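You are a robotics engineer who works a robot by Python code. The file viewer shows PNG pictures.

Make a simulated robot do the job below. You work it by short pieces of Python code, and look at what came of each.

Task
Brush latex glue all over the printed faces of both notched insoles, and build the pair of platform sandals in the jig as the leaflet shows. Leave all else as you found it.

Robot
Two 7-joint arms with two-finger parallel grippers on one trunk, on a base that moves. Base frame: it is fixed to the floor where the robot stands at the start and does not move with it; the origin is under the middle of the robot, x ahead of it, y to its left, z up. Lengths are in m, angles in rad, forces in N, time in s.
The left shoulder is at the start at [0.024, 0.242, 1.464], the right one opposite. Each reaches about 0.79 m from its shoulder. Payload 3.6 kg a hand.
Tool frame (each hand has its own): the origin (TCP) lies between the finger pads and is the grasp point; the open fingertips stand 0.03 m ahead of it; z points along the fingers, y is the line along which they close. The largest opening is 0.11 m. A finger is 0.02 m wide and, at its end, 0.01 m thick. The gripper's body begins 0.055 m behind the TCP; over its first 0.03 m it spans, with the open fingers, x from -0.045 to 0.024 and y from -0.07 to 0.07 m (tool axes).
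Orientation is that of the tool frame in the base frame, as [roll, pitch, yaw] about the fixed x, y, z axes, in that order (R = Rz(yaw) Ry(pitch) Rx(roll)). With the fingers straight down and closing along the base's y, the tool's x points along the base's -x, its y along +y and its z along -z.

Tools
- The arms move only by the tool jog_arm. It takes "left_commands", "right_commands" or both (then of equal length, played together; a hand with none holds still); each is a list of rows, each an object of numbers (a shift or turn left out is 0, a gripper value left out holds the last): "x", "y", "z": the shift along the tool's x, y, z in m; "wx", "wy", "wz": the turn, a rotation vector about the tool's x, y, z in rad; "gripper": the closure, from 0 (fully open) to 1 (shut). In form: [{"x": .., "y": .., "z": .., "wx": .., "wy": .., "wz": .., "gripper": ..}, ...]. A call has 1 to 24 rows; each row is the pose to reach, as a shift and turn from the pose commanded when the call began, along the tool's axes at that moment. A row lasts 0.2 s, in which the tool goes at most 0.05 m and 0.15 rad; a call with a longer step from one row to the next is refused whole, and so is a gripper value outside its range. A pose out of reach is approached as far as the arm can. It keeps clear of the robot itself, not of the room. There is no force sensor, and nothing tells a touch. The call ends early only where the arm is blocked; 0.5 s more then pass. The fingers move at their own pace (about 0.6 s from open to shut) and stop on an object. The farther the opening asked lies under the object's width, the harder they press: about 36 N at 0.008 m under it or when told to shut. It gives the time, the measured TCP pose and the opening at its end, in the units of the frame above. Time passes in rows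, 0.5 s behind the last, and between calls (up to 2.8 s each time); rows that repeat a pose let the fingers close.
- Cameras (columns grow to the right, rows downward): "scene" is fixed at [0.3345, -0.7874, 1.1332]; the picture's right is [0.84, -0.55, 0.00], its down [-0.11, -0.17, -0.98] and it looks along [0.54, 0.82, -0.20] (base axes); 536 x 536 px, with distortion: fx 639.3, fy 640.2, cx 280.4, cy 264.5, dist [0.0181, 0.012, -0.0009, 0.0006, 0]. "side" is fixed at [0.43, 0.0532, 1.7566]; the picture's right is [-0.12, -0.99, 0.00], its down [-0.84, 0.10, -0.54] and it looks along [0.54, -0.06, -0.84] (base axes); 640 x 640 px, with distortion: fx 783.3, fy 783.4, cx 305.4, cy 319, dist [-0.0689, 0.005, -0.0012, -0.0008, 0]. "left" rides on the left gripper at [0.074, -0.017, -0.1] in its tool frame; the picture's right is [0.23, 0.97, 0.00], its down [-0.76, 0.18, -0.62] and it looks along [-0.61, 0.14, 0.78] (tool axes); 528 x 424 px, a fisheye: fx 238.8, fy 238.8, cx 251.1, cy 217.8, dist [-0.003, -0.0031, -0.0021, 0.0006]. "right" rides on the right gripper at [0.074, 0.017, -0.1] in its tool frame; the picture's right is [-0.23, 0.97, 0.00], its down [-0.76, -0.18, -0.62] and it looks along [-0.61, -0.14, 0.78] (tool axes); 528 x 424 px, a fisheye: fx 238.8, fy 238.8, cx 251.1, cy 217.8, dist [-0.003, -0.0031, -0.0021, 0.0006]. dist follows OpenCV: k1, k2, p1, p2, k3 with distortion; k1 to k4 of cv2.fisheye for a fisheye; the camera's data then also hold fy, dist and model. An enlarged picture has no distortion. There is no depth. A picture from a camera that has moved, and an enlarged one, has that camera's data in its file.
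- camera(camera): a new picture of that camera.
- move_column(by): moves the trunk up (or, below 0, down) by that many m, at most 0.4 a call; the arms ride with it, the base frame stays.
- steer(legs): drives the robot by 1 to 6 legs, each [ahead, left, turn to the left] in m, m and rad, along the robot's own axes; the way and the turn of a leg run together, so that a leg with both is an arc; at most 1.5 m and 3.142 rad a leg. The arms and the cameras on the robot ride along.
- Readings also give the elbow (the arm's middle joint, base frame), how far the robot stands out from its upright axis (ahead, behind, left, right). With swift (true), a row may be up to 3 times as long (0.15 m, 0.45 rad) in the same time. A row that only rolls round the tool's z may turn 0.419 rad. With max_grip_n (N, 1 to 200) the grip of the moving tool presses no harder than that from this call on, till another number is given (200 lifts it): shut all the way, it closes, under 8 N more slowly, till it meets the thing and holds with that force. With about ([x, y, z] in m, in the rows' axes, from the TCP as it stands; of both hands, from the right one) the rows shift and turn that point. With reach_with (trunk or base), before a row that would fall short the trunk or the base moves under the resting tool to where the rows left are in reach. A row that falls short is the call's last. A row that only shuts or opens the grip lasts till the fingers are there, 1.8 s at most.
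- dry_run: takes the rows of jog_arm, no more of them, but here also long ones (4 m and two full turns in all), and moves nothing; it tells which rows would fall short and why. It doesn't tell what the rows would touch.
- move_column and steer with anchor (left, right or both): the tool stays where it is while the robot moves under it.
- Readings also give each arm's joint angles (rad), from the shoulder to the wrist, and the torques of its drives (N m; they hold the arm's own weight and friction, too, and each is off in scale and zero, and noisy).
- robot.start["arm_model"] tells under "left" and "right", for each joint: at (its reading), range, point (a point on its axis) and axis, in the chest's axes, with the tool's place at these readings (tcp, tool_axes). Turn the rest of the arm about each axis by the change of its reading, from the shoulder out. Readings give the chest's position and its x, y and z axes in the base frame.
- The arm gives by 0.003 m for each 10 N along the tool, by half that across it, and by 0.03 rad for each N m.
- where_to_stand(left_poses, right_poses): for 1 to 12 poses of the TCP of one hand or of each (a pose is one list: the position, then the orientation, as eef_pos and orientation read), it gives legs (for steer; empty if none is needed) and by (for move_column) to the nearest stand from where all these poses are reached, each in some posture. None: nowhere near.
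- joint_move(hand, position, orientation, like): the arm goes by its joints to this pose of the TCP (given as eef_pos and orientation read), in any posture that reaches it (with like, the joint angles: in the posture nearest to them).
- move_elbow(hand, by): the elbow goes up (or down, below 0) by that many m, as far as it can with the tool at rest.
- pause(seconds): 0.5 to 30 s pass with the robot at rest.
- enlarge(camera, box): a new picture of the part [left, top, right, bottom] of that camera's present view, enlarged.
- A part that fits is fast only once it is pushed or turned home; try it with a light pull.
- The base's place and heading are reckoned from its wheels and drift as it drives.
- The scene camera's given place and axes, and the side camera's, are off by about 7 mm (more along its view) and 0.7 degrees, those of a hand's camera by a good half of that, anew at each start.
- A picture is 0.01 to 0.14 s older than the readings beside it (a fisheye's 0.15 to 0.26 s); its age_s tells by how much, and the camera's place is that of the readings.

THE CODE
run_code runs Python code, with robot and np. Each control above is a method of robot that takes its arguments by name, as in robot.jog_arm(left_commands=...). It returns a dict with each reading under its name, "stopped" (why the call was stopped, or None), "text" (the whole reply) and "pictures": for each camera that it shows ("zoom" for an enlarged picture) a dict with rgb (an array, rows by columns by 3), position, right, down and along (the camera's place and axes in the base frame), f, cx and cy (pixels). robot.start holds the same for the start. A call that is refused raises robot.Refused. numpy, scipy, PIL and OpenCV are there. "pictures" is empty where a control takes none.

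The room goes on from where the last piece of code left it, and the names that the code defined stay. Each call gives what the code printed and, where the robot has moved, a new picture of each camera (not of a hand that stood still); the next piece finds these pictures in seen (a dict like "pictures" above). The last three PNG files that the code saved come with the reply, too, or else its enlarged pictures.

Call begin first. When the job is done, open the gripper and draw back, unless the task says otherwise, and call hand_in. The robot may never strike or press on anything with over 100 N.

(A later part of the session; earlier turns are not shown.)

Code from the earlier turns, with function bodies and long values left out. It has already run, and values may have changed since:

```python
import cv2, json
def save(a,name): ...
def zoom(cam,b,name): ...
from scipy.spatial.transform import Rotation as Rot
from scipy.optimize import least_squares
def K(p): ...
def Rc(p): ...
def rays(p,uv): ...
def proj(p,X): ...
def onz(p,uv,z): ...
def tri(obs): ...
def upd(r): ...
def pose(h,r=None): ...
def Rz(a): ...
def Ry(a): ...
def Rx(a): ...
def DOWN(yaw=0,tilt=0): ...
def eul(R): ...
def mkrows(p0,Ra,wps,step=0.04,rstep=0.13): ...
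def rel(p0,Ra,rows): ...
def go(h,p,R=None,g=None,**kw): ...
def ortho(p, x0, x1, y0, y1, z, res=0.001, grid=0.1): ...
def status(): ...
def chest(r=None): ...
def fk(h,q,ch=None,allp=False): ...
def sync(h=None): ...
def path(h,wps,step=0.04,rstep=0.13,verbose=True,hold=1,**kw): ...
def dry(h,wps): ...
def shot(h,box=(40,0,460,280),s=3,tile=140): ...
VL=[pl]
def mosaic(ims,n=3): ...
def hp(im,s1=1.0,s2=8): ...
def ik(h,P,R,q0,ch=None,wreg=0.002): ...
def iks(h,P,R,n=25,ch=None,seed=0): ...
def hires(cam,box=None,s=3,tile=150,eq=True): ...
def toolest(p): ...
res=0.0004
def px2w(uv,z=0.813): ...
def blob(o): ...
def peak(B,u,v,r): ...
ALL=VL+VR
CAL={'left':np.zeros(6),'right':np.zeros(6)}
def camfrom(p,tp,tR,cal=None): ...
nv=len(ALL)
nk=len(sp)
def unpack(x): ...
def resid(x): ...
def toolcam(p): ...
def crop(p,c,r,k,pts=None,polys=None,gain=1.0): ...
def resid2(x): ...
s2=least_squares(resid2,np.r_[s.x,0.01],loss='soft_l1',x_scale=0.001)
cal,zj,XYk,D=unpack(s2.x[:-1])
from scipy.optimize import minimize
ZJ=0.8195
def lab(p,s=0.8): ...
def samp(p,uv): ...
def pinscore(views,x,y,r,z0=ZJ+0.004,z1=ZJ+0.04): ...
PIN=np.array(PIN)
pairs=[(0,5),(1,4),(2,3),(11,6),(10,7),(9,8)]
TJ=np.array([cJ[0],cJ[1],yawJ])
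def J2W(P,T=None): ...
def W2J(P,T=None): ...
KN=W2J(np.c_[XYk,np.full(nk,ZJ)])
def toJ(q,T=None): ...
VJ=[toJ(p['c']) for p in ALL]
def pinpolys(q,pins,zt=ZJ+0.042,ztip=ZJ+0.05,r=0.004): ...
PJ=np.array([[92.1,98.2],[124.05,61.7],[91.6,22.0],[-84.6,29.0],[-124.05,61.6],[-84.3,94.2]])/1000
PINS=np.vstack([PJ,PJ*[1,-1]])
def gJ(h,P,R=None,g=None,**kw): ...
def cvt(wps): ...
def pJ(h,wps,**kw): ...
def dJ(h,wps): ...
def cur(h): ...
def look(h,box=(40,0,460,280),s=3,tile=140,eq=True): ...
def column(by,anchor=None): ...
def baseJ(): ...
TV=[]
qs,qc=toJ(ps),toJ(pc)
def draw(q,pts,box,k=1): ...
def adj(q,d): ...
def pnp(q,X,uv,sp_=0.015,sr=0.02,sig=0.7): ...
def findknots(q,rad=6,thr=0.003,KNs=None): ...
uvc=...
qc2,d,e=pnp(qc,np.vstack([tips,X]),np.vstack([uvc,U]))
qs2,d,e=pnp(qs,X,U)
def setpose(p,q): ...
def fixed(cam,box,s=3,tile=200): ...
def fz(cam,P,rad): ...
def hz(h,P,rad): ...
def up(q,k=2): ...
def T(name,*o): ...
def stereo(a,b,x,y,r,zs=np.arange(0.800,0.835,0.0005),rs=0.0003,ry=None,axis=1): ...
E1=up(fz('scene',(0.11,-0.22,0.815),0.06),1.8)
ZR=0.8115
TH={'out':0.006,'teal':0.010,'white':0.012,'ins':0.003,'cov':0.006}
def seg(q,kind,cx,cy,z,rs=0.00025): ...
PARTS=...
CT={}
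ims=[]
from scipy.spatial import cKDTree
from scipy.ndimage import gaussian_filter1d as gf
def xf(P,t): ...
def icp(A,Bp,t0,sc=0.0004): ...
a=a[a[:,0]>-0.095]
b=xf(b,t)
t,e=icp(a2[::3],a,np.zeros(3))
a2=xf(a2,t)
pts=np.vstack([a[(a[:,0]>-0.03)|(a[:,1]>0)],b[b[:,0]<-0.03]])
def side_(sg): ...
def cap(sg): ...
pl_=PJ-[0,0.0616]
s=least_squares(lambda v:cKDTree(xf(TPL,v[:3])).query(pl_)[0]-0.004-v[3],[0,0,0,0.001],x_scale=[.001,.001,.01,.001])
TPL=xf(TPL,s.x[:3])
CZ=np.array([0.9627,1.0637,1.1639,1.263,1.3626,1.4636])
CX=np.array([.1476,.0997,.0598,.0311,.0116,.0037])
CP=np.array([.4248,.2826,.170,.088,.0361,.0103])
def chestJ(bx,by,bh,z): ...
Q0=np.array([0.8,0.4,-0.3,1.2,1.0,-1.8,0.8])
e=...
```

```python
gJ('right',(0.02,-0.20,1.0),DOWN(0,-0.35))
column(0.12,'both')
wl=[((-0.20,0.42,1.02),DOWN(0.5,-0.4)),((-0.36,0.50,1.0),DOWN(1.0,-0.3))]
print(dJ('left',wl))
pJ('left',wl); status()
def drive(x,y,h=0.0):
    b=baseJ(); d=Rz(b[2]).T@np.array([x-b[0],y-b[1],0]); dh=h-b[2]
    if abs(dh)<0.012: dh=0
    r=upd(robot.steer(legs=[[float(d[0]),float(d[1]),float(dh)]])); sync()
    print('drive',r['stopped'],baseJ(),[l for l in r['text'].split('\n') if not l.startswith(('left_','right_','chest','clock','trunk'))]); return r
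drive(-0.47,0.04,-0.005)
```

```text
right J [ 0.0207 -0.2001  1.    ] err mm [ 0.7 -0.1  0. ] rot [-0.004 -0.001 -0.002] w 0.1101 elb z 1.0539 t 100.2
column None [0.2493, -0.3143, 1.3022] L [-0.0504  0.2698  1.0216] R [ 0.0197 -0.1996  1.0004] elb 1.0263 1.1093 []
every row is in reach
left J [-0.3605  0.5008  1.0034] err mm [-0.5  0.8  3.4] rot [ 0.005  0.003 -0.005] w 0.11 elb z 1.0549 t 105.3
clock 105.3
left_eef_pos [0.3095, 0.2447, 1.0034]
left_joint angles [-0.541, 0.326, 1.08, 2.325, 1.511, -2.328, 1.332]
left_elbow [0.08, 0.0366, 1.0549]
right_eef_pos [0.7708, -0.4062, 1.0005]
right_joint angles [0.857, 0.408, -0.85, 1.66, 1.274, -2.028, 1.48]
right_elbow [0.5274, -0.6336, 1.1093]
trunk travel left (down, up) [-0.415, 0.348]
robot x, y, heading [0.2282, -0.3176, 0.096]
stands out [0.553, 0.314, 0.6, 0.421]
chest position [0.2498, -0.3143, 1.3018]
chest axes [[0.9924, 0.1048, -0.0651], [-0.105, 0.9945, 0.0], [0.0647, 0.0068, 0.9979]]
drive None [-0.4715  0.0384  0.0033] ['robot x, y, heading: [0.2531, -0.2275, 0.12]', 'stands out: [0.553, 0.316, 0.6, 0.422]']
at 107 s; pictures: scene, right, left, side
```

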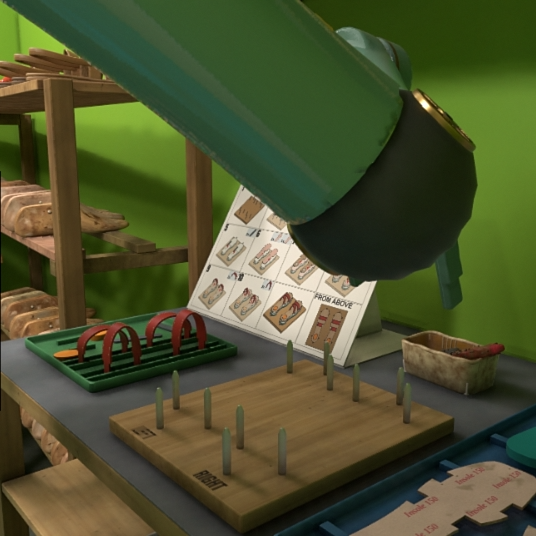

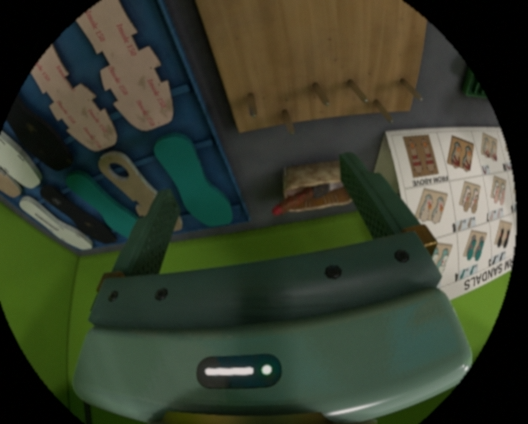

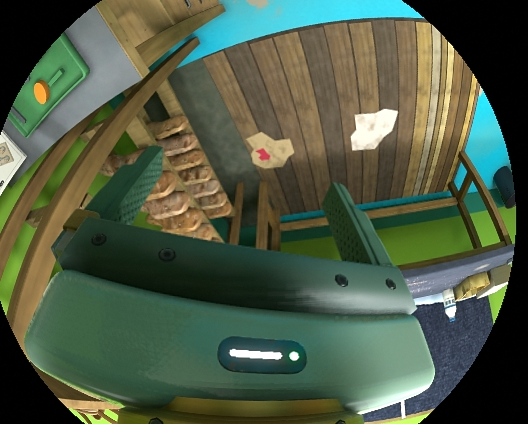

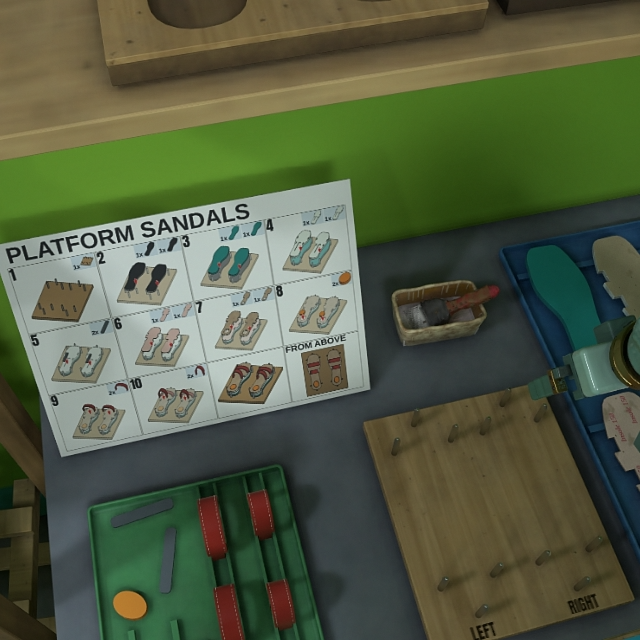

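```python
def edges(q,P,N,Tn,rng=0.002,ds=0.0001,tl=0.001,bias=0.0):
    P=np.asarray(P,float); ss=np.arange(-rng,rng+ds/2,ds); ts=np.linspace(-tl,tl,5)
    X=P[:,None,None,:]+ss[None,:,None,None]*N[:,None,None,:]+ts[None,None,:,None]*Tn[:,None,None,:]
    uv=proj(q,X.reshape(-1,3)); I=samp(q,uv).reshape(len(P),len(ss),5,3).mean(2)
    G=np.linalg.norm(gf(I,0.0002/ds,axis=1,order=1,mode='nearest'),axis=2)/ds*0.001
    Gw=G*(1-bias*(ss/rng)**2); k=Gw.argmax(1); ok=(k>0)&(k<len(ss)-1); k=np.clip(k,1,len(ss)-2); i=np.arange(len(P))
    a,b,c=G[i,k-1],G[i,k],G[i,k+1]; s=ss[k]+ds*np.clip((a-c)/(2*(a-2*b+c)-1e-9),-1,1)
    ok&=(I.max(2).min(1)>np.log(10)+0.15)
    u0=proj(q,P); H,W=q['rgb'].shape[:2]; ok&=(u0[:,0]>3)&(u0[:,0]<W-3)&(u0[:,1]>3)&(u0[:,1]<H-3)
    if 'tp' in q: ok&=~handmask(q,P)
    return s,b*ok
def handmask(q,P,m=0.003):
    # True where the hand's own fingers or body hide the point
    tp,tR=q['tp']; o=(q['position']-tp)@tR; X=(np.asarray(P)-tp)@tR; w=q.get('w',0.11)/2; hid=np.zeros(len(X),bool)
    for lo,hi in [((-.01,w,-.06),(.01,w+.011,.03)),((-.01,-w-.011,-.06),(.01,-w,.03)),((-.011,w,-.06),(.011,w+.018,.002)),((-.011,-w-.018,-.06),(.011,-w,.002)),((-.05,-.085,-.1),(.02,.085,-.055))]:
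        lo=np.array(lo)-m; hi=np.array(hi)+m; d=X-o; d=np.where(abs(d)<1e-9,1e-9,d); t0=(lo-o)/d; t1=(hi-o)/d
        a=np.minimum(t0,t1).max(1); b=np.maximum(t0,t1).min(1); hid|=(a<b)&(a<1)&(b>0)
    return hid
JE=[0.143,-0.153,0.1235,-0.1235]
def jigedges(q):
    P=[];N=[];Tn=[];ID=[]; c=q['position']
    for i,(ax,sg) in enumerate([(0,1),(0,-1),(1,1),(1,-1)]):
        if sg*(c[ax]-JE[i])>0.0: continue
        for t in (np.linspace(-.115,.115,20) if ax==0 else np.linspace(-.145,.135,24)):
            p=[0,0,ZJ]; p[ax]=JE[i]; p[1-ax]=t; n=np.zeros(3); n[ax]=sg; P.append(p); N.append(n); Tn.append(np.cross(n,[0,0,1])); ID.append(i)
    return np.array(P),np.array(N),np.array(Tn),np.array(ID)
acc={i:[] for i in range(4)}
for q in VJ:
    P,N,Tn,ID=jigedges(q); s_,g=edges(q,P,N,Tn)
    for i in range(4):
        m=(ID==i)&(g>0.25)
        if m.sum()>5: acc[i].append(np.median(s_[m]))
for i,sg in enumerate([1,-1,1,-1]): print(i,np.round(np.array(acc[i])*1000,2)); JE[i]+=sg*np.median(acc[i])
print(JE)
LAB=[]
for c in([-0.1435,0.0616],[-0.1435,-0.0616]):
    LAB.append((np.array(c),hp(ortho(VJ[0],c[0]-0.009,c[0]+0.009,c[1]-0.022,c[1]+0.022,ZJ,res,0),1.5,6)))
def findlabels(q,rad):
    X=[];U=[]
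    for c,tm in LAB:
        o=hp(ortho(q,c[0]-0.009-rad,c[0]+0.009+rad,c[1]-0.022-rad,c[1]+0.022+rad,ZJ,res,0),1.5,6)
        m=cv2.matchTemplate(o,tm,cv2.TM_CCOEFF_NORMED); n=m.shape[0]//2; pk=peak(m,n,n,n-1)
        if pk and pk[2]>0.6: X.append([*c,ZJ]); U.append(proj(q,[[c[0]+rad-pk[1]*res,c[1]+rad-pk[0]*res,ZJ]])[0])
    return np.array(X).reshape(-1,3),np.array(U).reshape(-1,2)
ZS=[ZJ,ZJ]   # stack tops: left, right
def pinedges(q):
    P=[];N=[];Tn=[]
    for i,(x,y) in enumerate(PINS):
        d=np.array([x,y])-q['position'][:2]; L=np.linalg.norm(d)
        if L<0.035: continue
        n=np.array([-d[1],d[0],0])/L; z0=ZS[i//6]+0.003
        if z0>ZJ+0.035: continue
        for z in np.linspace(z0,ZJ+0.036,4):
            for sg in(-1,1): P.append(np.array([x,y,z])+sg*n*0.0039); N.append(sg*n); Tn.append([0,0,2.])
    return np.array(P).reshape(-1,3),np.array(N).reshape(-1,3),np.array(Tn).reshape(-1,3)
def covered(K):
    from matplotlib.path import Path
    return np.zeros(len(K),bool)
def freeknots():
    ok=np.ones(len(KN),bool)
    for i,sg in enumerate((1,-1)):
        if ZS[i]>ZJ+0.001: ok&=~(abs(KN[:,1]-sg*0.0616)<0.062)|(KN[:,0]<-0.125)
    return KN[ok]
def linres(q,P,Tn,U):
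    a=proj(q,P); t=proj(q,P+Tn*0.001)-a; t/=np.linalg.norm(t,axis=1)[:,None]
    return (a-U)[:,0]*t[:,1]-(a-U)[:,1]*t[:,0]
def refine(q,coarse=0.0,sxy=0.003,syaw=0.01,verbose=True):
    q0=q; d=np.zeros(6); lab(q0)
    if coarse:
        X,U=findlabels(q,coarse); assert len(X),'no label'
        F=onz(q,U,ZJ); d[:2]=(X-F).mean(0)[:2]; sxy=0.05; syaw=0.03
    sig=np.array([sxy,sxy,0.0008,0.002,0.002,syaw])
    for rng in (0.004,0.002,0.0012):
        q=adj(q0,d)
        if 'tp' in q0: q['tp']=movetp(q0,d)
        X,U=findlabels(q,0.004); K_=freeknots()
        if len(K_):
            Xk,Uk=findknots(q,rad=int(rng/res)+1,KNs=K_)
            if len(Xk): X=np.vstack([X,Xk]); U=np.vstack([U,Uk])
        P,N,Tn,_=jigedges(q)
        if rng<0.003:
            P2,N2,T2=pinedges(q); nj=len(P); P=np.vstack([P.reshape(-1,3),P2]); N=np.vstack([N.reshape(-1,3),N2]); Tn=np.vstack([Tn.reshape(-1,3),T2])
        s_,g=edges(q,P,N,Tn,rng); m=g>0.15; Ue=proj(q,P+N*s_[:,None])[m]; P,Tn=P[m],Tn[m]
        def f(d):
            qq=adj(q0,d); return np.r_[((proj(qq,X)-U)/0.6).ravel() if len(X) else [],linres(qq,P,Tn,Ue)/1.0]
        so=least_squares(lambda d:np.r_[(lambda r:np.sign(r)*np.sqrt(np.log1p(r*r)))(f(d)),d/sig],d,x_scale=0.001); d=so.x
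    r=f(d)
    if verbose: print('refine mm/mrad',np.round(d*1000,1),'pts',len(X),'edges',len(P),'inl',round(float(np.mean(abs(r)<1)),2),'sd',np.round(np.sqrt(np.diag(np.linalg.inv(so.jac.T@so.jac)))*1000,2))
    q=adj(q0,d)
    if 'tp' in q0: q['tp']=movetp(q0,d)
    q['d']=d; return q
def movetp(q0,d):
    R=Rot.from_rotvec(d[3:]).as_matrix(); return (q0['position']+d[:3]+R@(q0['tp'][0]-q0['position']),R@q0['tp'][1])
def reloc(q,coarse=0.024):
    global TJ
    q2=refine(q,coarse); Pw=J2W(q['tp'][0]); yaw=TJ[2]-q2['d'][5]
    o=Pw-Rz(yaw)@q2['tp'][0]; new=np.array([o[0],o[1],yaw]); print('TJ',TJ,'->',new); TJ=new; print('base',baseJ()); return q2
_=refine(VJ[3]); _=refine(VJ[13])
gJ('right',(-0.06,-0.04,0.97),DOWN(0,-0.2),hold=3)
q=reloc(look('right'))
save(ortho(q,-0.17,0.17,-0.15,0.15,ZJ,0.0004,0.05),'z1.png')
```

```text
0 [0.26 0.39 0.59 0.05 0.21 0.27 0.46 0.72 0.7 ]
1 [0.59 0.45 0.56 0.49 0.4  0.84 1.09 0.88 1.08 1.09]
2 [ 0.32  0.41  0.52  0.27  0.23  0.3   0.04 -0.07  1.59  0.57  1.11  1.15  0.36]
3 [-0.18  0.12  0.07  0.12  0.27  0.18  0.23  1.03  0.86  1.68  0.74  0.47  1.6   1.66  1.6 ]
[np.float64(0.143388393280546), np.float64(-0.15371516563651821), np.float64(0.12385971210955758), np.float64(-0.12396664478203456)]
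refine mm/mrad [ 0.2  0.5  0.  -2.1  0.9  0.3] pts 16 edges 120 inl 0.95 sd [0.27 0.26 0.12 0.98 0.93 0.35]
refine mm/mrad [ 1.9  0.6 -1.9 -0.4 -0.6 -0.3] pts 15 edges 125 inl 0.88 sd [0.16 0.2  0.17 0.76 0.76 0.44]
right J [-0.0592 -0.0403  0.9703] err mm [ 0.8 -0.3  0.3] rot [ 0.001 -0.002  0.001] w 0.1101 elb z 1.0763 t 108.4
refine mm/mrad [-0.7  1.3 -1.6 -2.4 -4.5 -1.1] pts 17 edges 125 inl 0.92 sd [0.2  0.25 0.19 0.91 0.86 0.44]
TJ [ 0.7258 -0.2107  0.1167] -> [ 0.7262 -0.2116  0.1178]
base [-0.4718  0.0396  0.0022]
at 108 s; pictures: scene, right, side, z1.png
```

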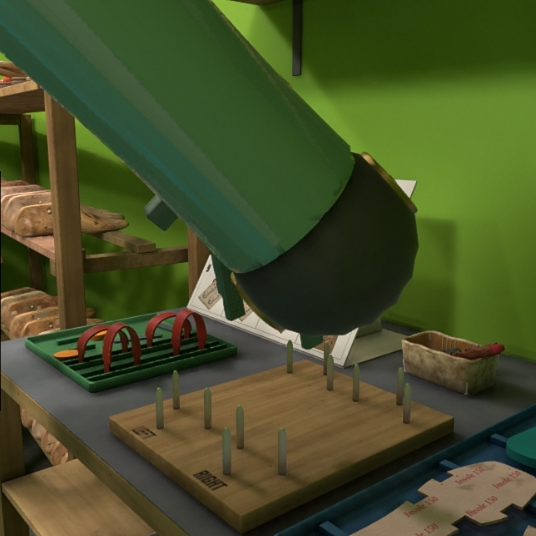

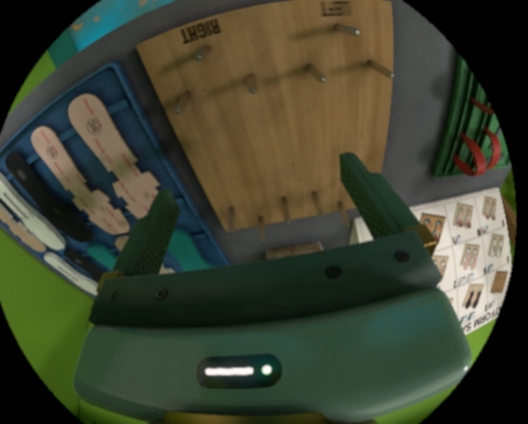

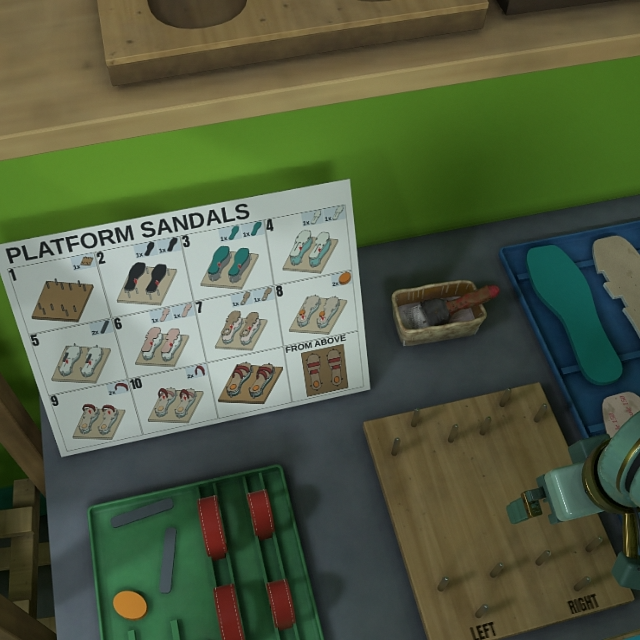

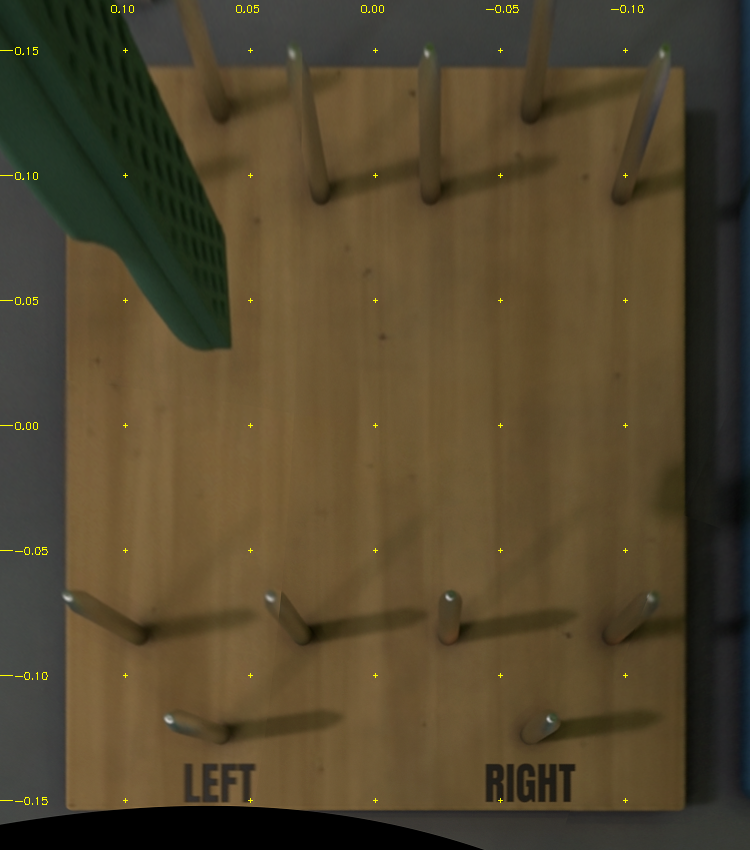

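```python
def lab(p,s=0.7):
    if '_lin' not in p or p.get('_id')!=id(p['rgb']):
        p['_lin']=cv2.GaussianBlur(p['rgb'].astype(np.float32),(0,0),s); p['_id']=id(p['rgb'])
    return p['_lin']
def edges(q,P,N,Tn,rng=0.002,ds=0.0001,tl=0.001,bias=0.0,sm=0.0002):
    P=np.asarray(P,float); ss=np.arange(-rng,rng+ds/2,ds); ts=np.linspace(-tl,tl,5)
    X=P[:,None,None,:]+ss[None,:,None,None]*N[:,None,None,:]+ts[None,None,:,None]*Tn[:,None,None,:]
    uv=proj(q,X.reshape(-1,3)); I=samp(q,uv).reshape(len(P),len(ss),5,3).mean(2)
    G=np.linalg.norm(gf(I,sm/ds,axis=1,order=1,mode='nearest'),axis=2)/ds*0.001/(I.mean((1,2))[:,None]+10)
    Gw=G*(1-bias*(ss/rng)**2); k=Gw.argmax(1); ok=(k>0)&(k<len(ss)-1); k=np.clip(k,1,len(ss)-2); i=np.arange(len(P))
    a,b,c=G[i,k-1],G[i,k],G[i,k+1]; s=ss[k]+ds*np.clip((a-c)/(2*(a-2*b+c)-1e-9),-1,1)
    ok&=(I.max(2).min(1)>2.5)
    u0=proj(q,P); H,W=q['rgb'].shape[:2]; ok&=(u0[:,0]>3)&(u0[:,0]<W-3)&(u0[:,1]>3)&(u0[:,1]<H-3)
    if 'tp' in q: ok&=~handmask(q,P)
    return s,b*ok
acc={i:[] for i in range(4)}
for q_ in VJ:
    P,N,Tn,ID=jigedges(q_); s_,g=edges(q_,P,N,Tn)
    for i in range(4):
        m=(ID==i)&(g>0.25)
        if m.sum()>5: acc[i].append(np.median(s_[m]))
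for i,sg in enumerate([1,-1,1,-1]): print(i,np.round(np.array(acc[i])*1000,2)); JE[i]+=sg*np.median(acc[i])
print(JE)
for q_ in VJ: _=refine(q_)
```

```text
0 [-0.01 -0.18 -0.04  0.15 -0.39 -0.22 -0.17  0.    0.16  0.23]
1 [-0.13 -0.27 -0.16 -0.26 -0.32  0.07  0.32  0.12  0.29  0.3   1.65  1.7 ]
2 [-0.06  0.01  0.14 -0.12 -0.16 -0.09 -0.22 -0.33 -0.48  1.27  0.18  0.67  0.72 -0.  ]
3 [-0.76 -0.43 -0.47 -0.42 -0.3  -0.29 -0.32  0.49  0.28  1.55  0.18 -0.07  1.16  1.28  1.09]
[np.float64(0.1433601494819217), np.float64(-0.1538148516155099), np.float64(0.12382805308089483), np.float64(-0.12389685489819967)]
refine mm/mrad [ 0.1  0.6 -0.3 -2.2  0.2 -0.2] pts 14 edges 82 inl 0.97 sd [0.36 0.34 0.4  1.08 1.11 0.65]
refine mm/mrad [ 0.1  0.2  0.3 -0.9  0.6  0. ] pts 16 edges 131 inl 0.98 sd [0.24 0.3  0.15 1.04 0.88 0.37]
refine mm/mrad [ 0.3  0.4  0.3 -1.5  1.3 -0.2] pts 17 edges 130 inl 0.96 sd [0.23 0.28 0.14 1.01 0.86 0.36]
refine mm/mrad [ 0.3  0.5  0.1 -1.9  1.5  0.2] pts 16 edges 121 inl 0.95 sd [0.27 0.26 0.13 0.98 0.93 0.35]
refine mm/mrad [ 0.   0.4  0.2 -1.7  0.1  0. ] pts 17 edges 134 inl 0.93 sd [0.16 0.2  0.17 0.77 0.73 0.41]
refine mm/mrad [-0.1  0.1  0.3 -0.6  0.2  0.2] pts 16 edges 116 inl 0.96 sd [0.27 0.29 0.15 1.   0.96 0.49]
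refine mm/mrad [ 0.   0.2  0.3 -0.8  0.5 -0.1] pts 15 edges 105 inl 0.93 sd [0.28 0.24 0.11 0.93 1.05 0.36]
refine mm/mrad [-0.3 -0.1 -0.1  0.2 -0.9  0.2] pts 17 edges 90 inl 0.95 sd [0.34 0.3  0.27 1.03 1.08 0.57]
refine mm/mrad [-0.8 -0.4 -0.8  2.4 -3.2 -0.6] pts 18 edges 122 inl 0.91 sd [0.27 0.29 0.19 1.09 0.92 0.49]
refine mm/mrad [-0.3 -0.7 -0.4  3.1 -1.2  0.2] pts 16 edges 119 inl 0.93 sd [0.28 0.26 0.16 0.94 0.95 0.46]
refine mm/mrad [ 2.2  0.7 -2.9 -0.3 -2.  -0.6] pts 17 edges 126 inl 0.88 sd [0.17 0.22 0.17 0.84 0.74 0.44]
refine mm/mrad [ 0.1  0.4 -0.3 -0.9 -0.  -0.2] pts 12 edges 91 inl 0.93 sd [0.29 0.3  0.18 1.13 1.09 0.44]
refine mm/mrad [ 0.2  0.6 -0.3 -2.2  0.4  0. ] pts 12 edges 105 inl 0.93 sd [0.26 0.28 0.14 1.11 0.91 0.41]
refine mm/mrad [ 1.9  0.6 -1.8 -0.5 -0.6 -0.3] pts 15 edges 129 inl 0.88 sd [0.15 0.2  0.17 0.76 0.73 0.44]
refine mm/mrad [ 0.9  0.4 -2.  -0.1 -1.4 -0.7] pts 15 edges 102 inl 0.96 sd [0.2  0.25 0.12 0.97 0.86 0.37]
refine mm/mrad [ 1.2  0.  -2.1  1.1 -2.4  2.8] pts 16 edges 127 inl 0.91 sd [0.19 0.24 0.19 0.96 0.8  0.46]
at 108 s; pictures: none, as the robot has not moved
```

```python
OBS=[]
for vi,q_ in enumerate(VJ):
    qq=refine(refine(q_,verbose=False),verbose=False)
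    o=ortho(qq,-0.17,0.17,-0.15,0.15,ZJ,res,0); B=blob(o); hm=handmask(dict(qq,w=0.11),KN)
    for k,kk in enumerate(KN):
        pk=peak(B,(0.15-kk[1])/res,(0.17-kk[0])/res,4)
        if pk and pk[2]>0.003 and not hm[k]: OBS.append((vi,k,proj(qq,[[0.17-pk[1]*res,0.15-pk[0]*res,ZJ]])[0]))
byv=[[ (k,uv) for vi,k,uv in OBS if vi==i] for i in range(nv)]
print([len(b) for b in byv])
s3=least_squares(resid2,s2.x,loss='soft_l1',x_scale=0.001)
cal,zj,XYk2,D=unpack(s3.x[:-1])
print(cal,zj,s3.x[-1]); print(np.round(D*1000,1)); print(s3.fun[-16:]); print(np.round((XYk2-XYk)*1000,2).T)
rr=s3.fun[:2*len(OBS)]*0.6; print('px med',np.median(abs(rr)),np.percentile(abs(rr),90),abs(rr).max())
```

```text
[9, 15, 16, 14, 16, 15, 13, 12, 14, 15, 15, 10, 11, 15, 13, 14]
{'left': array([-0.0035,  0.0033, -0.0026,  0.0029,  0.0013,  0.0023]), 'right': array([ 0.0004, -0.0025,  0.0001, -0.0016, -0.0002, -0.0003])} 0.8203776061611622 0.00951670277168867
[[ 0.6 -0.8 -0.1 -0.4 -0.3 -0.1]
 [-0.2  0.7  0.1  0.1 -0.  -0.2]
 [ 0.4 -0.1  0.7  0.1 -0.3 -2.1]
 [ 1.   0.4 -0.1  0.1 -0.2  0.4]
 [ 0.   0.5 -0.5 -0.4 -0.1  0.4]
 [-0.5 -0.7  0.1 -0.5 -0.   0.9]
 [-0.3 -0.8  0.9  0.   0.3 -0.9]
 [ 0.4  1.3  0.3  0.5 -0.2  0. ]
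 [ 0.1  1.   0.3  0.8 -0.3 -0.5]
 [ 0.4 -0.5  0.4  0.2 -0.5  1. ]
 [ 0.1 -0.4 -1.  -0.3 -0.1 -1. ]
 [-0.   0.6  0.1  0.1  0.2 -0.7]
 [ 0.2  0.4 -0.5 -0.  -0.  -0.3]
 [-0.9 -0.5 -0.5  0.1  0.8 -0.2]
 [-1.   0.1 -0.1  0.4  0.3  0.9]
 [-0.6 -0.7 -0.2 -0.2  0.1  1.2]]
[ 0.2376  0.5527  0.2964 -0.1079 -0.8427 -0.6996 -0.668   0.7434  0.4503  0.7731  1.2393 -0.5552 -1.1234  0.4427 -0.4773  2.1341]
[[-0.71 -0.55 -0.56 -0.48 -0.48 -0.4  -0.46 -0.34 -0.42 -0.36 -0.16 -0.26 -0.27 -0.19 -0.3  -0.21]
 [ 0.01  0.07 -0.24 -0.11 -0.11 -0.08 -0.37  0.07 -0.45 -0.39 -0.09 -0.2  -0.26 -0.04 -0.26 -0.31]]
px med 0.12753115594679798 0.4242167230768243 3.277663051524769
at 108 s; pictures: none, as the robot has not moved
```

```python
CAL.update(cal); ZJ=0.8204; ZS=[ZJ,ZJ]
for i,p in enumerate(ALL):
    tp,tR=p['te']; p['c']=camfrom(p,tp+D[i,:3],Rot.from_rotvec(D[i,3:]).as_matrix()@tR)
views=[p['c'] for p in VL]
def pinscore(views,x,y,r):
    tot=0; zs=np.linspace(ZJ+0.004,ZJ+0.036,14)
    for q in views:
        d=np.array([x,y])-q['position'][:2]; L=np.linalg.norm(d)
        if L<0.04: continue
        n=np.array([-d[1],d[0]])/L
        for sg in(-1,1):
            a=samp(q,proj(q,np.c_[np.tile([x,y]+sg*n*(r+0.0004),(14,1)),zs])); b=samp(q,proj(q,np.c_[np.tile([x,y]+sg*n*(r-0.0004),(14,1)),zs]))
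            tot+=min(np.median(np.linalg.norm(a-b,axis=1)/(a+b).mean(1)*2),0.25)
    return tot
for i in range(12):
    v0=PIN[i]*1000+[-0.4,-0.1,0]
    m=minimize(lambda v:-pinscore(views,*(v/1000)),v0,method='Nelder-Mead',options=dict(initial_simplex=v0+np.vstack([np.zeros(3),np.eye(3)*.3]),xatol=0.02,fatol=1e-3)); PIN[i]=m.x/1000
dd=sum(PIN[a,:2]-PIN[b,:2] for a,b in pairs); cJ=(PIN[1,:2]+PIN[4,:2]+PIN[10,:2]+PIN[7,:2])/4
TJ0=np.array([*cJ,np.arctan2(dd[1],dd[0])-np.pi/2]); pj=W2J(np.c_[PIN[:,:2],np.full(12,ZJ)],TJ0)
for a,b in pairs: print(pj[a,:2]*1000,pj[b,:2]*1000,PIN[[a,b],2]*1000)
PJ=np.array([(pj[a,:2]+pj[b,:2]*[1,-1])/2 for a,b in [(0,5),(1,4),(2,3),(9,8),(10,7),(11,6)]]); PINS=np.vstack([PJ,PJ*[1,-1]])
KN=W2J(np.c_[XYk2,np.full(nk,ZJ)],TJ0); VJ=[toJ(p['c'],TJ0) for p in ALL]
acc={i:[] for i in range(4)}
for q_ in VJ:
    P,N,Tn,ID=jigedges(q_); s_,g=edges(q_,P,N,Tn)
    for i in range(4):
        m=(ID==i)&(g>0.25)
        if m.sum()>5: acc[i].append(np.median(s_[m]))
for i,sg in enumerate([1,-1,1,-1]): print(i,np.round(np.array(acc[i])*1000,2)); JE[i]+=sg*np.median(acc[i])
print(JE)
LAB=[(np.array(c),hp(ortho(VJ[v],c[0]-0.009,c[0]+0.009,c[1]-0.022,c[1]+0.022,ZJ,res,0),1.5,6)) for c,v in(([-0.1435,0.0616],1),([-0.1435,-0.0616],7))]
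tips=np.c_[PINS,np.full(12,ZJ+0.045)]
X,U=findknots(qc2,thr=0.002); qc2,d,e=pnp(qc,np.vstack([tips,X]),np.vstack([uvc,U])); print(d,e.round(1))
X,U=findknots(qs2); qs2,d,e=pnp(qs,X,U); print(d,e.round(1)); FIX={'side':qs2,'scene':qc2}
def refine(q,coarse=0.0,sxy=0.003,syaw=0.01,verbose=True,_r=refine): return _r(q,coarse,sxy,syaw,verbose)
q=reloc(look('right'))
def recal(q,T): return toJ(camfrom(q,*q['te']),T)
TV=[recal(q_,TJ0) for q_ in TV]
print('insole1',stereo(TV[0],TV[1],-0.05,-0.225,0.02)); print('insole2',stereo(TV[0],TV[1],-0.07,-0.32,0.02))
print('scene/side ins',stereo(qs2,qc2,0.07,-0.21,0.015))
```

```text
code45:14: RuntimeWarning: invalid value encountered in divide
  tot+=min(np.median(np.linalg.norm(a-b,axis=1)/(a+b).mean(1)*2),0.25)
[92.1324 98.1033] [ 92.1193 -98.1628] [3.9424 3.8624]
[123.8863  61.6874] [124.3134 -61.7759] [3.9882 3.8701]
[91.7672 21.8899] [ 91.5392 -21.8496] [3.8446 3.9157]
[-84.2215  94.2126] [-84.5517 -94.1814] [3.8938 3.8904]
[-124.1796   61.6644] [-124.0201  -61.5759] [3.9613 3.7933]
[-84.3338  28.9399] [-84.349  -29.1801] [3.8285 3.933 ]
0 [-0.42 -0.61 -0.46 -0.29 -0.81 -0.52 -0.5  -0.34 -0.07 -0.07]
1 [-0.45 -0.66 -0.58 -0.59 -0.65 -0.34 -0.22 -0.44 -0.27 -0.44 -0.34 -0.  ]
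2 [-0.29 -0.21 -0.11 -0.36 -0.45 -0.34 -0.49 -0.57 -0.63 -0.39 -0.16 -0.31 -0.28 -0.67]
3 [-0.82 -0.51 -0.68 -0.66 -0.36 -0.43 -0.37  0.26  0.1  -0.01 -0.   -0.29 -0.45 -0.2   0.05]
[np.float64(0.14291759284385916), np.float64(-0.15337399448779504), np.float64(0.12347686724259438), np.float64(-0.12353551889666486)]
[ 0.0171  0.0168 -0.0063 -0.0001 -0.0069 -0.0031] [0.8 1.  1.1 1.1 0.5 0.7 0.9 0.3 1.4 0.7 0.3 0.1 0.  0.2 0.2 0.3 0.1 0.1 0.4 0.2 0.3 0.2 0.1 0.4 0.4 0.3 0.3 0.2]
[-0.002   0.0028 -0.0039  0.0011  0.0009 -0.0009] [0.2 0.1 0.1 0.2 0.2 0.3 0.2 0.2 0.3 3.8 0.3 0.4 0.1 0.4 1.4 0.4]
refine mm/mrad [-0.4  0.1 -0.7 -2.2 -3.8 -0.3] pts 17 edges 132 inl 0.88 sd [0.2  0.24 0.18 0.9  0.84 0.41]
TJ [ 0.7262 -0.2116  0.1178] -> [ 0.7263 -0.2115  0.1181]
base [-0.4719  0.0396  0.0019]
insole1 [ 0.9656  0.8145 -0.    ]
insole2 [ 0.9676  0.8145 -0.    ]
scene/side ins [ 0.9672  0.8145 -0.    ]
at 108 s; pictures: 297_zoom.png, 298_zoom.png, 299_zoom.png
```

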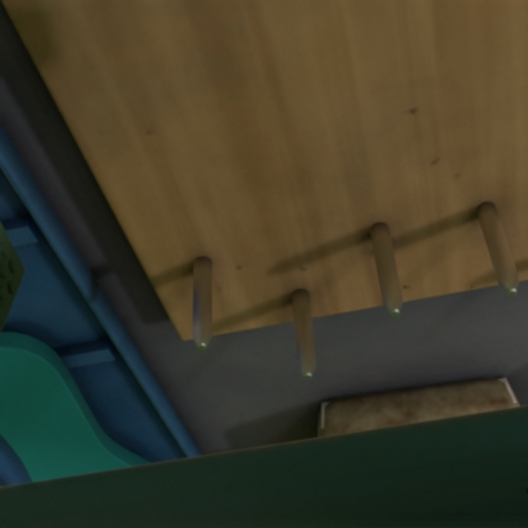

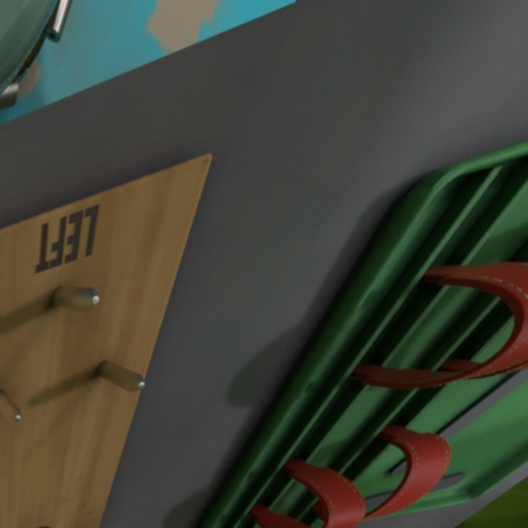

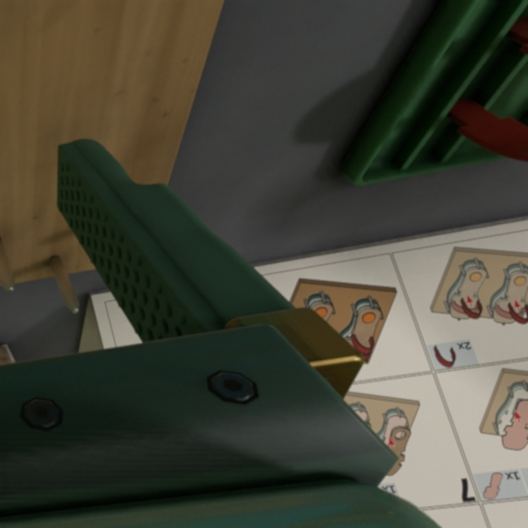

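```python
def tiny(): save(np.zeros((8,8,3)),'z0.png')
B1=up(fz('side',(0.28,-0.05,0.84),0.08),1.5); B2=up(fz('scene',(0.28,-0.05,0.84),0.08),1.8)
BE=np.array([0.2745,-0.106,0.8705]); bax=np.array([0.005,np.cos(0.43),-np.sin(0.43)]); bax/=np.linalg.norm(bax)
def fingerboxes(P,R,w):
    out=[]
    for sg in(-1,1):
        c=np.array([[x,sg*(w/2+y),z] for z in(0.03,-0.02) for x,y in((-.0095,0),(.0095,0),(.0095,.01),(-.0095,.01),(-.0095,0))]); out.append(P+c@R.T)
    return out
def fingerpts(P,R,w):
    g=np.array([[x,sg*(w/2+y),z] for sg in(-1,1) for x in np.linspace(-.01,.01,5) for y in(0,.005,.01) for z in np.linspace(0.0,.03,7)]); return P+g@R.T
def tubdist(X):
    lo=np.array([0.242,-0.082,0.8]); hi=np.array([0.313,0.042,0.8515]); d=np.maximum(lo-X,X-hi); return np.where((d>0).any(1),np.linalg.norm(np.maximum(d,0),axis=1),d.max(1)).min()
b=baseJ()
for roll in (0.15,0.3):
  for tl in (0.45,0.7):
    for s_,zt in((0.016,0.02),(0.020,0.022)):
        R=Rot.from_rotvec(-roll*bax).as_matrix()@DOWN(-np.pi/2,tl); P=BE+bax*s_-R[:,2]*zt
        print(roll,tl,s_,'clear',np.round([tubdist(fingerpts(P,R,w)) for w in(0.04,0.022)],4),[ (z,round(ik('right',P,R,Q0,chestJ(b[0],b[1],0,z),0.0002)[0][3],2)) for z in(1.06,1.02,0.99)])
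ax=np.array([BE+bax*t for t in np.arange(0,0.161,0.02)])
save(draw(B1,ax,[0,0,960,960]),'z0.png'); save(draw(B2,ax,[0,0,960,960]),'z1.png')
```

```text
0.15 0.45 0.016 clear [0.0029 0.0033] [(1.06, np.float64(0.19)), (1.02, np.float64(0.62)), (0.99, np.float64(0.77))]
0.15 0.45 0.02 clear [0.0016 0.0028] [(1.06, np.float64(0.19)), (1.02, np.float64(0.62)), (0.99, np.float64(0.77))]
0.15 0.7 0.016 clear [0.004  0.0047] [(1.06, np.float64(0.19)), (1.02, np.float64(0.52)), (0.99, np.float64(0.72))]
0.15 0.7 0.02 clear [0.0025 0.0026] [(1.06, np.float64(0.19)), (1.02, np.float64(0.52)), (0.99, np.float64(0.72))]
0.3 0.45 0.016 clear [-0.0002  0.002 ] [(1.06, np.float64(0.65)), (1.02, np.float64(0.86)), (0.99, np.float64(0.97))]
0.3 0.45 0.02 clear [-0.0004  0.0004] [(1.06, np.float64(0.66)), (1.02, np.float64(0.87)), (0.99, np.float64(0.97))]
0.3 0.7 0.016 clear [0.0026 0.0029] [(1.06, np.float64(0.34)), (1.02, np.float64(0.73)), (0.99, np.float64(0.87))]
0.3 0.7 0.02 clear [0.0006 0.0021] [(1.06, np.float64(0.35)), (1.02, np.float64(0.73)), (0.99, np.float64(0.87))]
at 108 s; pictures: z0.png, z1.png
```

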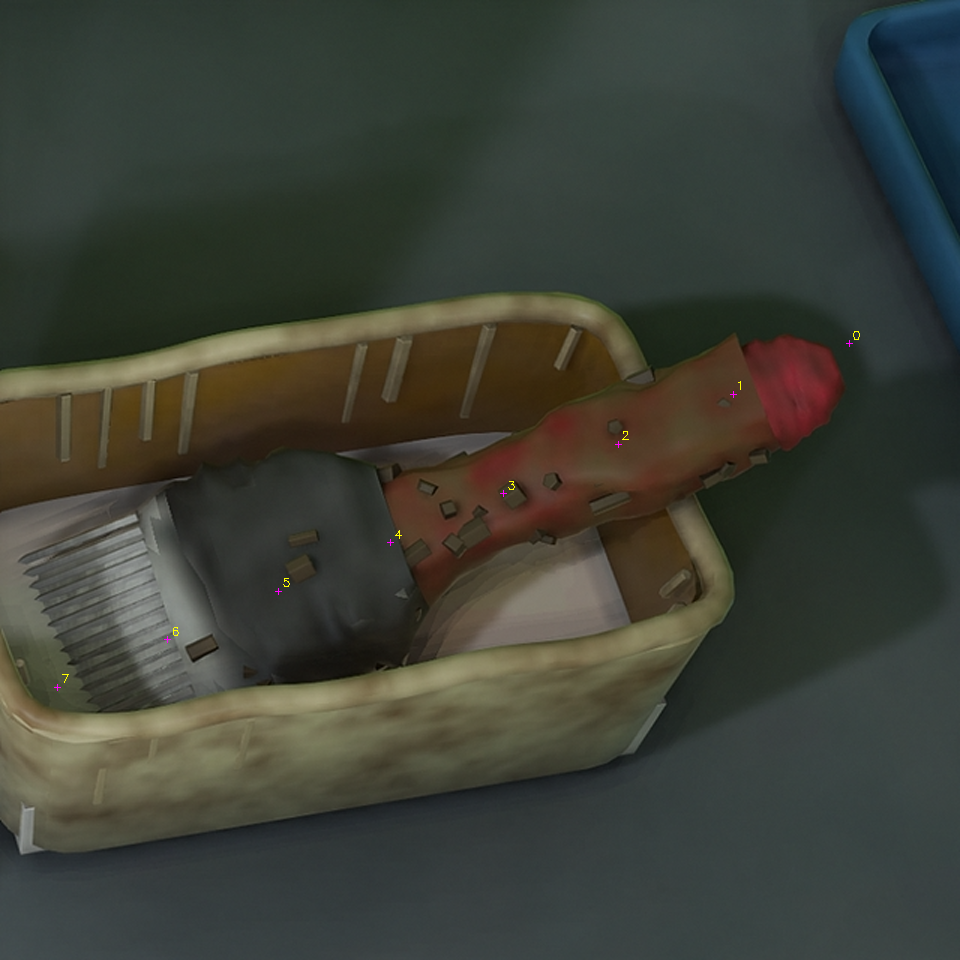

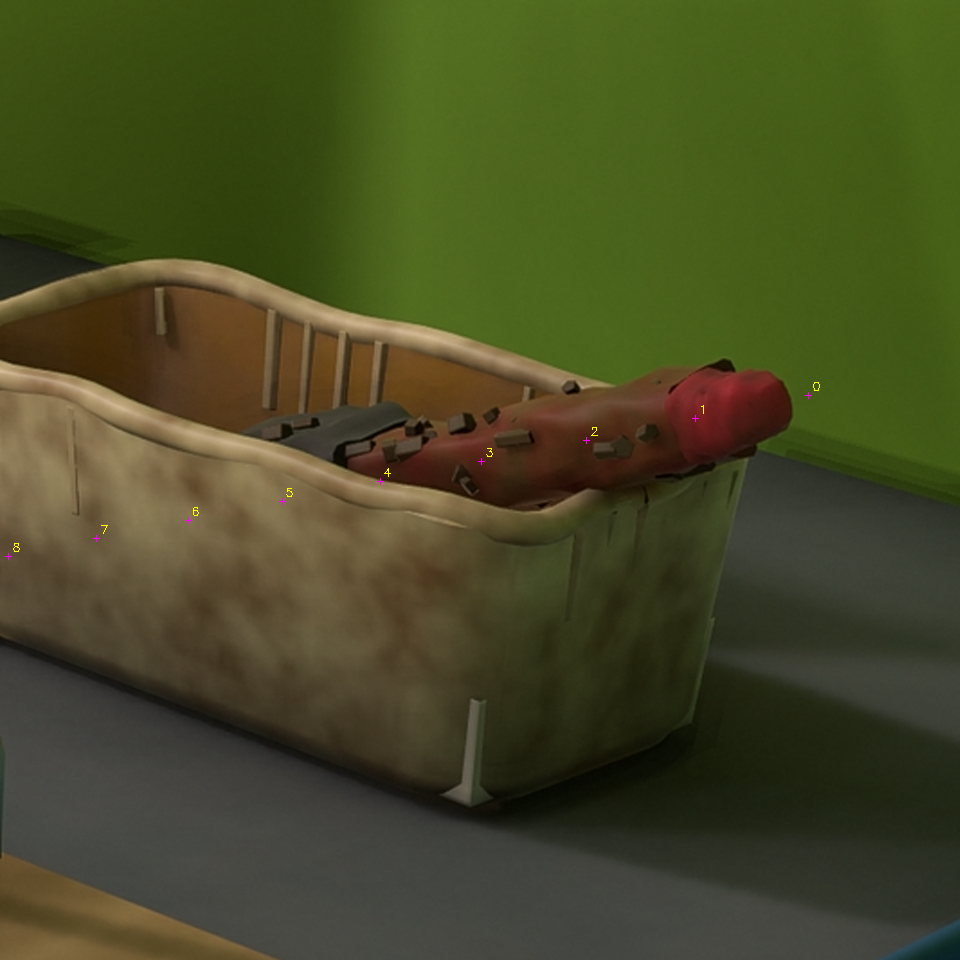

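```python
e0=T('end',(B1,(835,385)),(B2,(772,402)))
e1=T('collar',(B1,(760,397)),(B2,(708,415)))
T('blob top',(B1,(615,428)),(B2,(571,387))); T('blob sq',(B1,(514,493)),(B2,(461,423))); T('head blob',(B1,(300,568)),(B2,(277,431)))
print(onz(B1,[(400,540)],0.838),onz(B1,[(165,600)],0.824),onz(B1,[(20,555),(90,710)],0.817),onz(B1,[(737,335),(770,460)],0.862))
gJ('right',(0.08,-0.15,1.0),DOWN(-0.6,-0.2))
gJ('right',(0.14,-0.16,0.97),DOWN(-1.3,0.3))
status(); tiny()
```

```text
end [ 0.2691 -0.1024  0.869 ] [0.001, 0.001]
collar [ 0.272  -0.0913  0.8639] [0.0002, 0.0002]
blob top [ 0.2731 -0.0672  0.8619] [0.0002, 0.0002]
blob sq [ 0.2703 -0.0504  0.8524] [0.0001, 0.0001]
head blob [ 0.2712 -0.0158  0.8415] [0.0002, 0.0002]
[[ 0.2744 -0.0347  0.838 ]] [[0.2805 0.0022 0.824 ]] [[0.2989 0.0208 0.817 ]
 [0.2668 0.0188 0.817 ]] [[ 0.2855 -0.0927  0.862 ]
 [ 0.261  -0.0891  0.862 ]]
right J [ 0.0814 -0.1515  0.9996] err mm [ 1.4 -1.5 -0.4] rot [ 0.001  0.004 -0.007] w 0.1101 elb z 1.13 t 110.2
right J [ 0.1398 -0.1607  0.9697] err mm [-0.2 -0.7 -0.3] rot [-0.007  0.001 -0.003] w 0.1101 elb z 1.2167 t 112.3
clock 112.3
left_eef_pos [0.327, 0.3374, 1.0042]
left_joint angles [-0.539, 0.328, 1.079, 2.325, 1.511, -2.33, 1.333]
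left_elbow [0.0982, 0.1231, 1.0557]
right_eef_pos [0.8841, -0.3546, 0.9697]
right_joint angles [1.297, 0.094, -0.672, 0.237, 1.515, -1.794, 1.887]
right_elbow [0.627, -0.4352, 1.2167]
trunk travel left (down, up) [-0.414, 0.349]
robot x, y, heading [0.253, -0.2277, 0.12]
stands out [0.688, 0.316, 0.6, 0.326]
chest position [0.2758, -0.2238, 1.3019]
chest axes [[0.9906, 0.1204, -0.0648], [-0.1206, 0.9927, 0.0001], [0.0643, 0.0077, 0.9979]]
at 112 s; pictures: scene, right, side, z0.png
```

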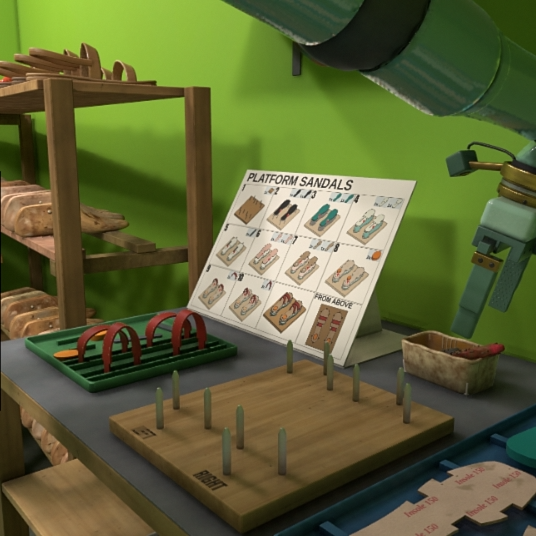

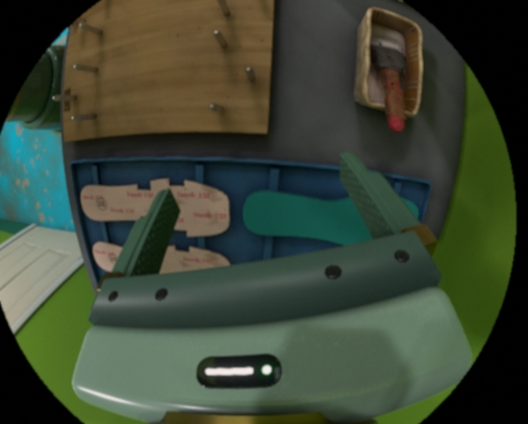

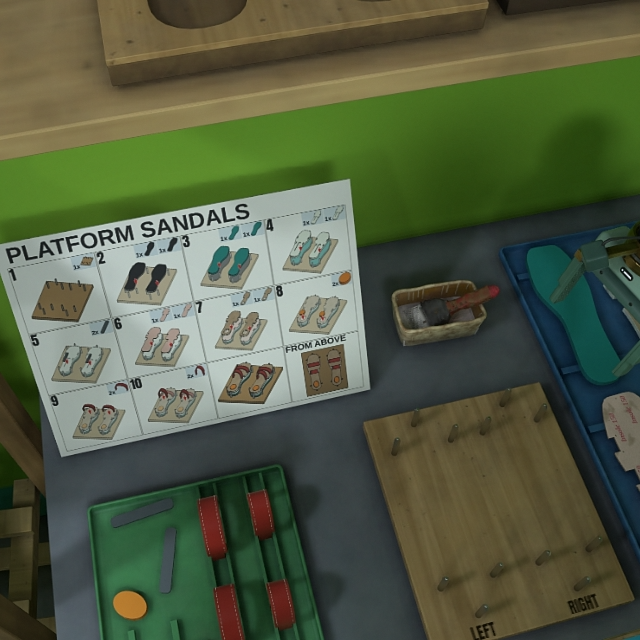

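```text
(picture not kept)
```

```python
column(-0.14,'right')
gJ('right',(0.20,-0.16,0.94),DOWN(-1.5,0.5),g=0.62)
column(-0.13,'right'); status()
BE=np.array([0.2715,-0.102,0.868]); bax=np.array([0.06,0.911,-0.408]); bax/=np.linalg.norm(bax)
RB=Rot.from_rotvec(-0.15*bax).as_matrix()@DOWN(-np.pi/2-0.066,0.6); PB=BE+bax*0.0145-RB[:,2]*0.021
print(PB,RB[:,1]@bax,[tubdist(fingerpts(PB,RB,w)) for w in(0.042,0.022)])
print(dJ('right',[(PB-RB[:,2]*0.04,RB),(PB,RB),(PB+[0,0,0.07],RB)]))
```

```text
column None [0.3144, -0.2184, 1.1631] L [-0.3305  0.5927  0.8647] R [ 0.1424 -0.1603  0.97  ] elb 1.0708 1.0561 []
right J [ 0.2003 -0.1616  0.9383] err mm [ 0.3 -1.6 -1.7] rot [ 0.001  0.002 -0.001] w 0.042 elb z 1.1108 t 116.4
column None [0.3656, -0.2107, 1.0311] L [-0.3316  0.5912  0.7338] R [ 0.2    -0.1614  0.9397] elb 0.9879 0.9753 []
clock 119.0
left_eef_pos [0.3274, 0.3365, 0.7338]
left_joint angles [-1.159, 0.393, 1.129, 2.363, 1.374, -1.326, 1.121]
left_elbow [0.0647, 0.1404, 0.9879]
right_eef_pos [0.9439, -0.3482, 0.9397]
right_joint angles [1.653, 0.401, -0.621, 1.011, 2.349, -2.506, 3.014]
right_elbow [0.7164, -0.5188, 0.9753]
trunk travel left (down, up) [-0.144, 0.619]
robot x, y, heading [0.253, -0.2277, 0.12]
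stands out [0.733, 0.316, 0.6, 0.421]
chest position [0.3656, -0.2107, 1.0311]
chest axes [[0.9409, 0.1143, -0.3189], [-0.1207, 0.9927, -0.0002], [0.3166, 0.0386, 0.9478]]
[ 0.2699 -0.1006  0.8793] -0.00021299219780025614 [np.float64(0.0016086932189742914), np.float64(0.0016869060653915528)]
every row is in reach
at 119 s; pictures: scene, right, left, side
```

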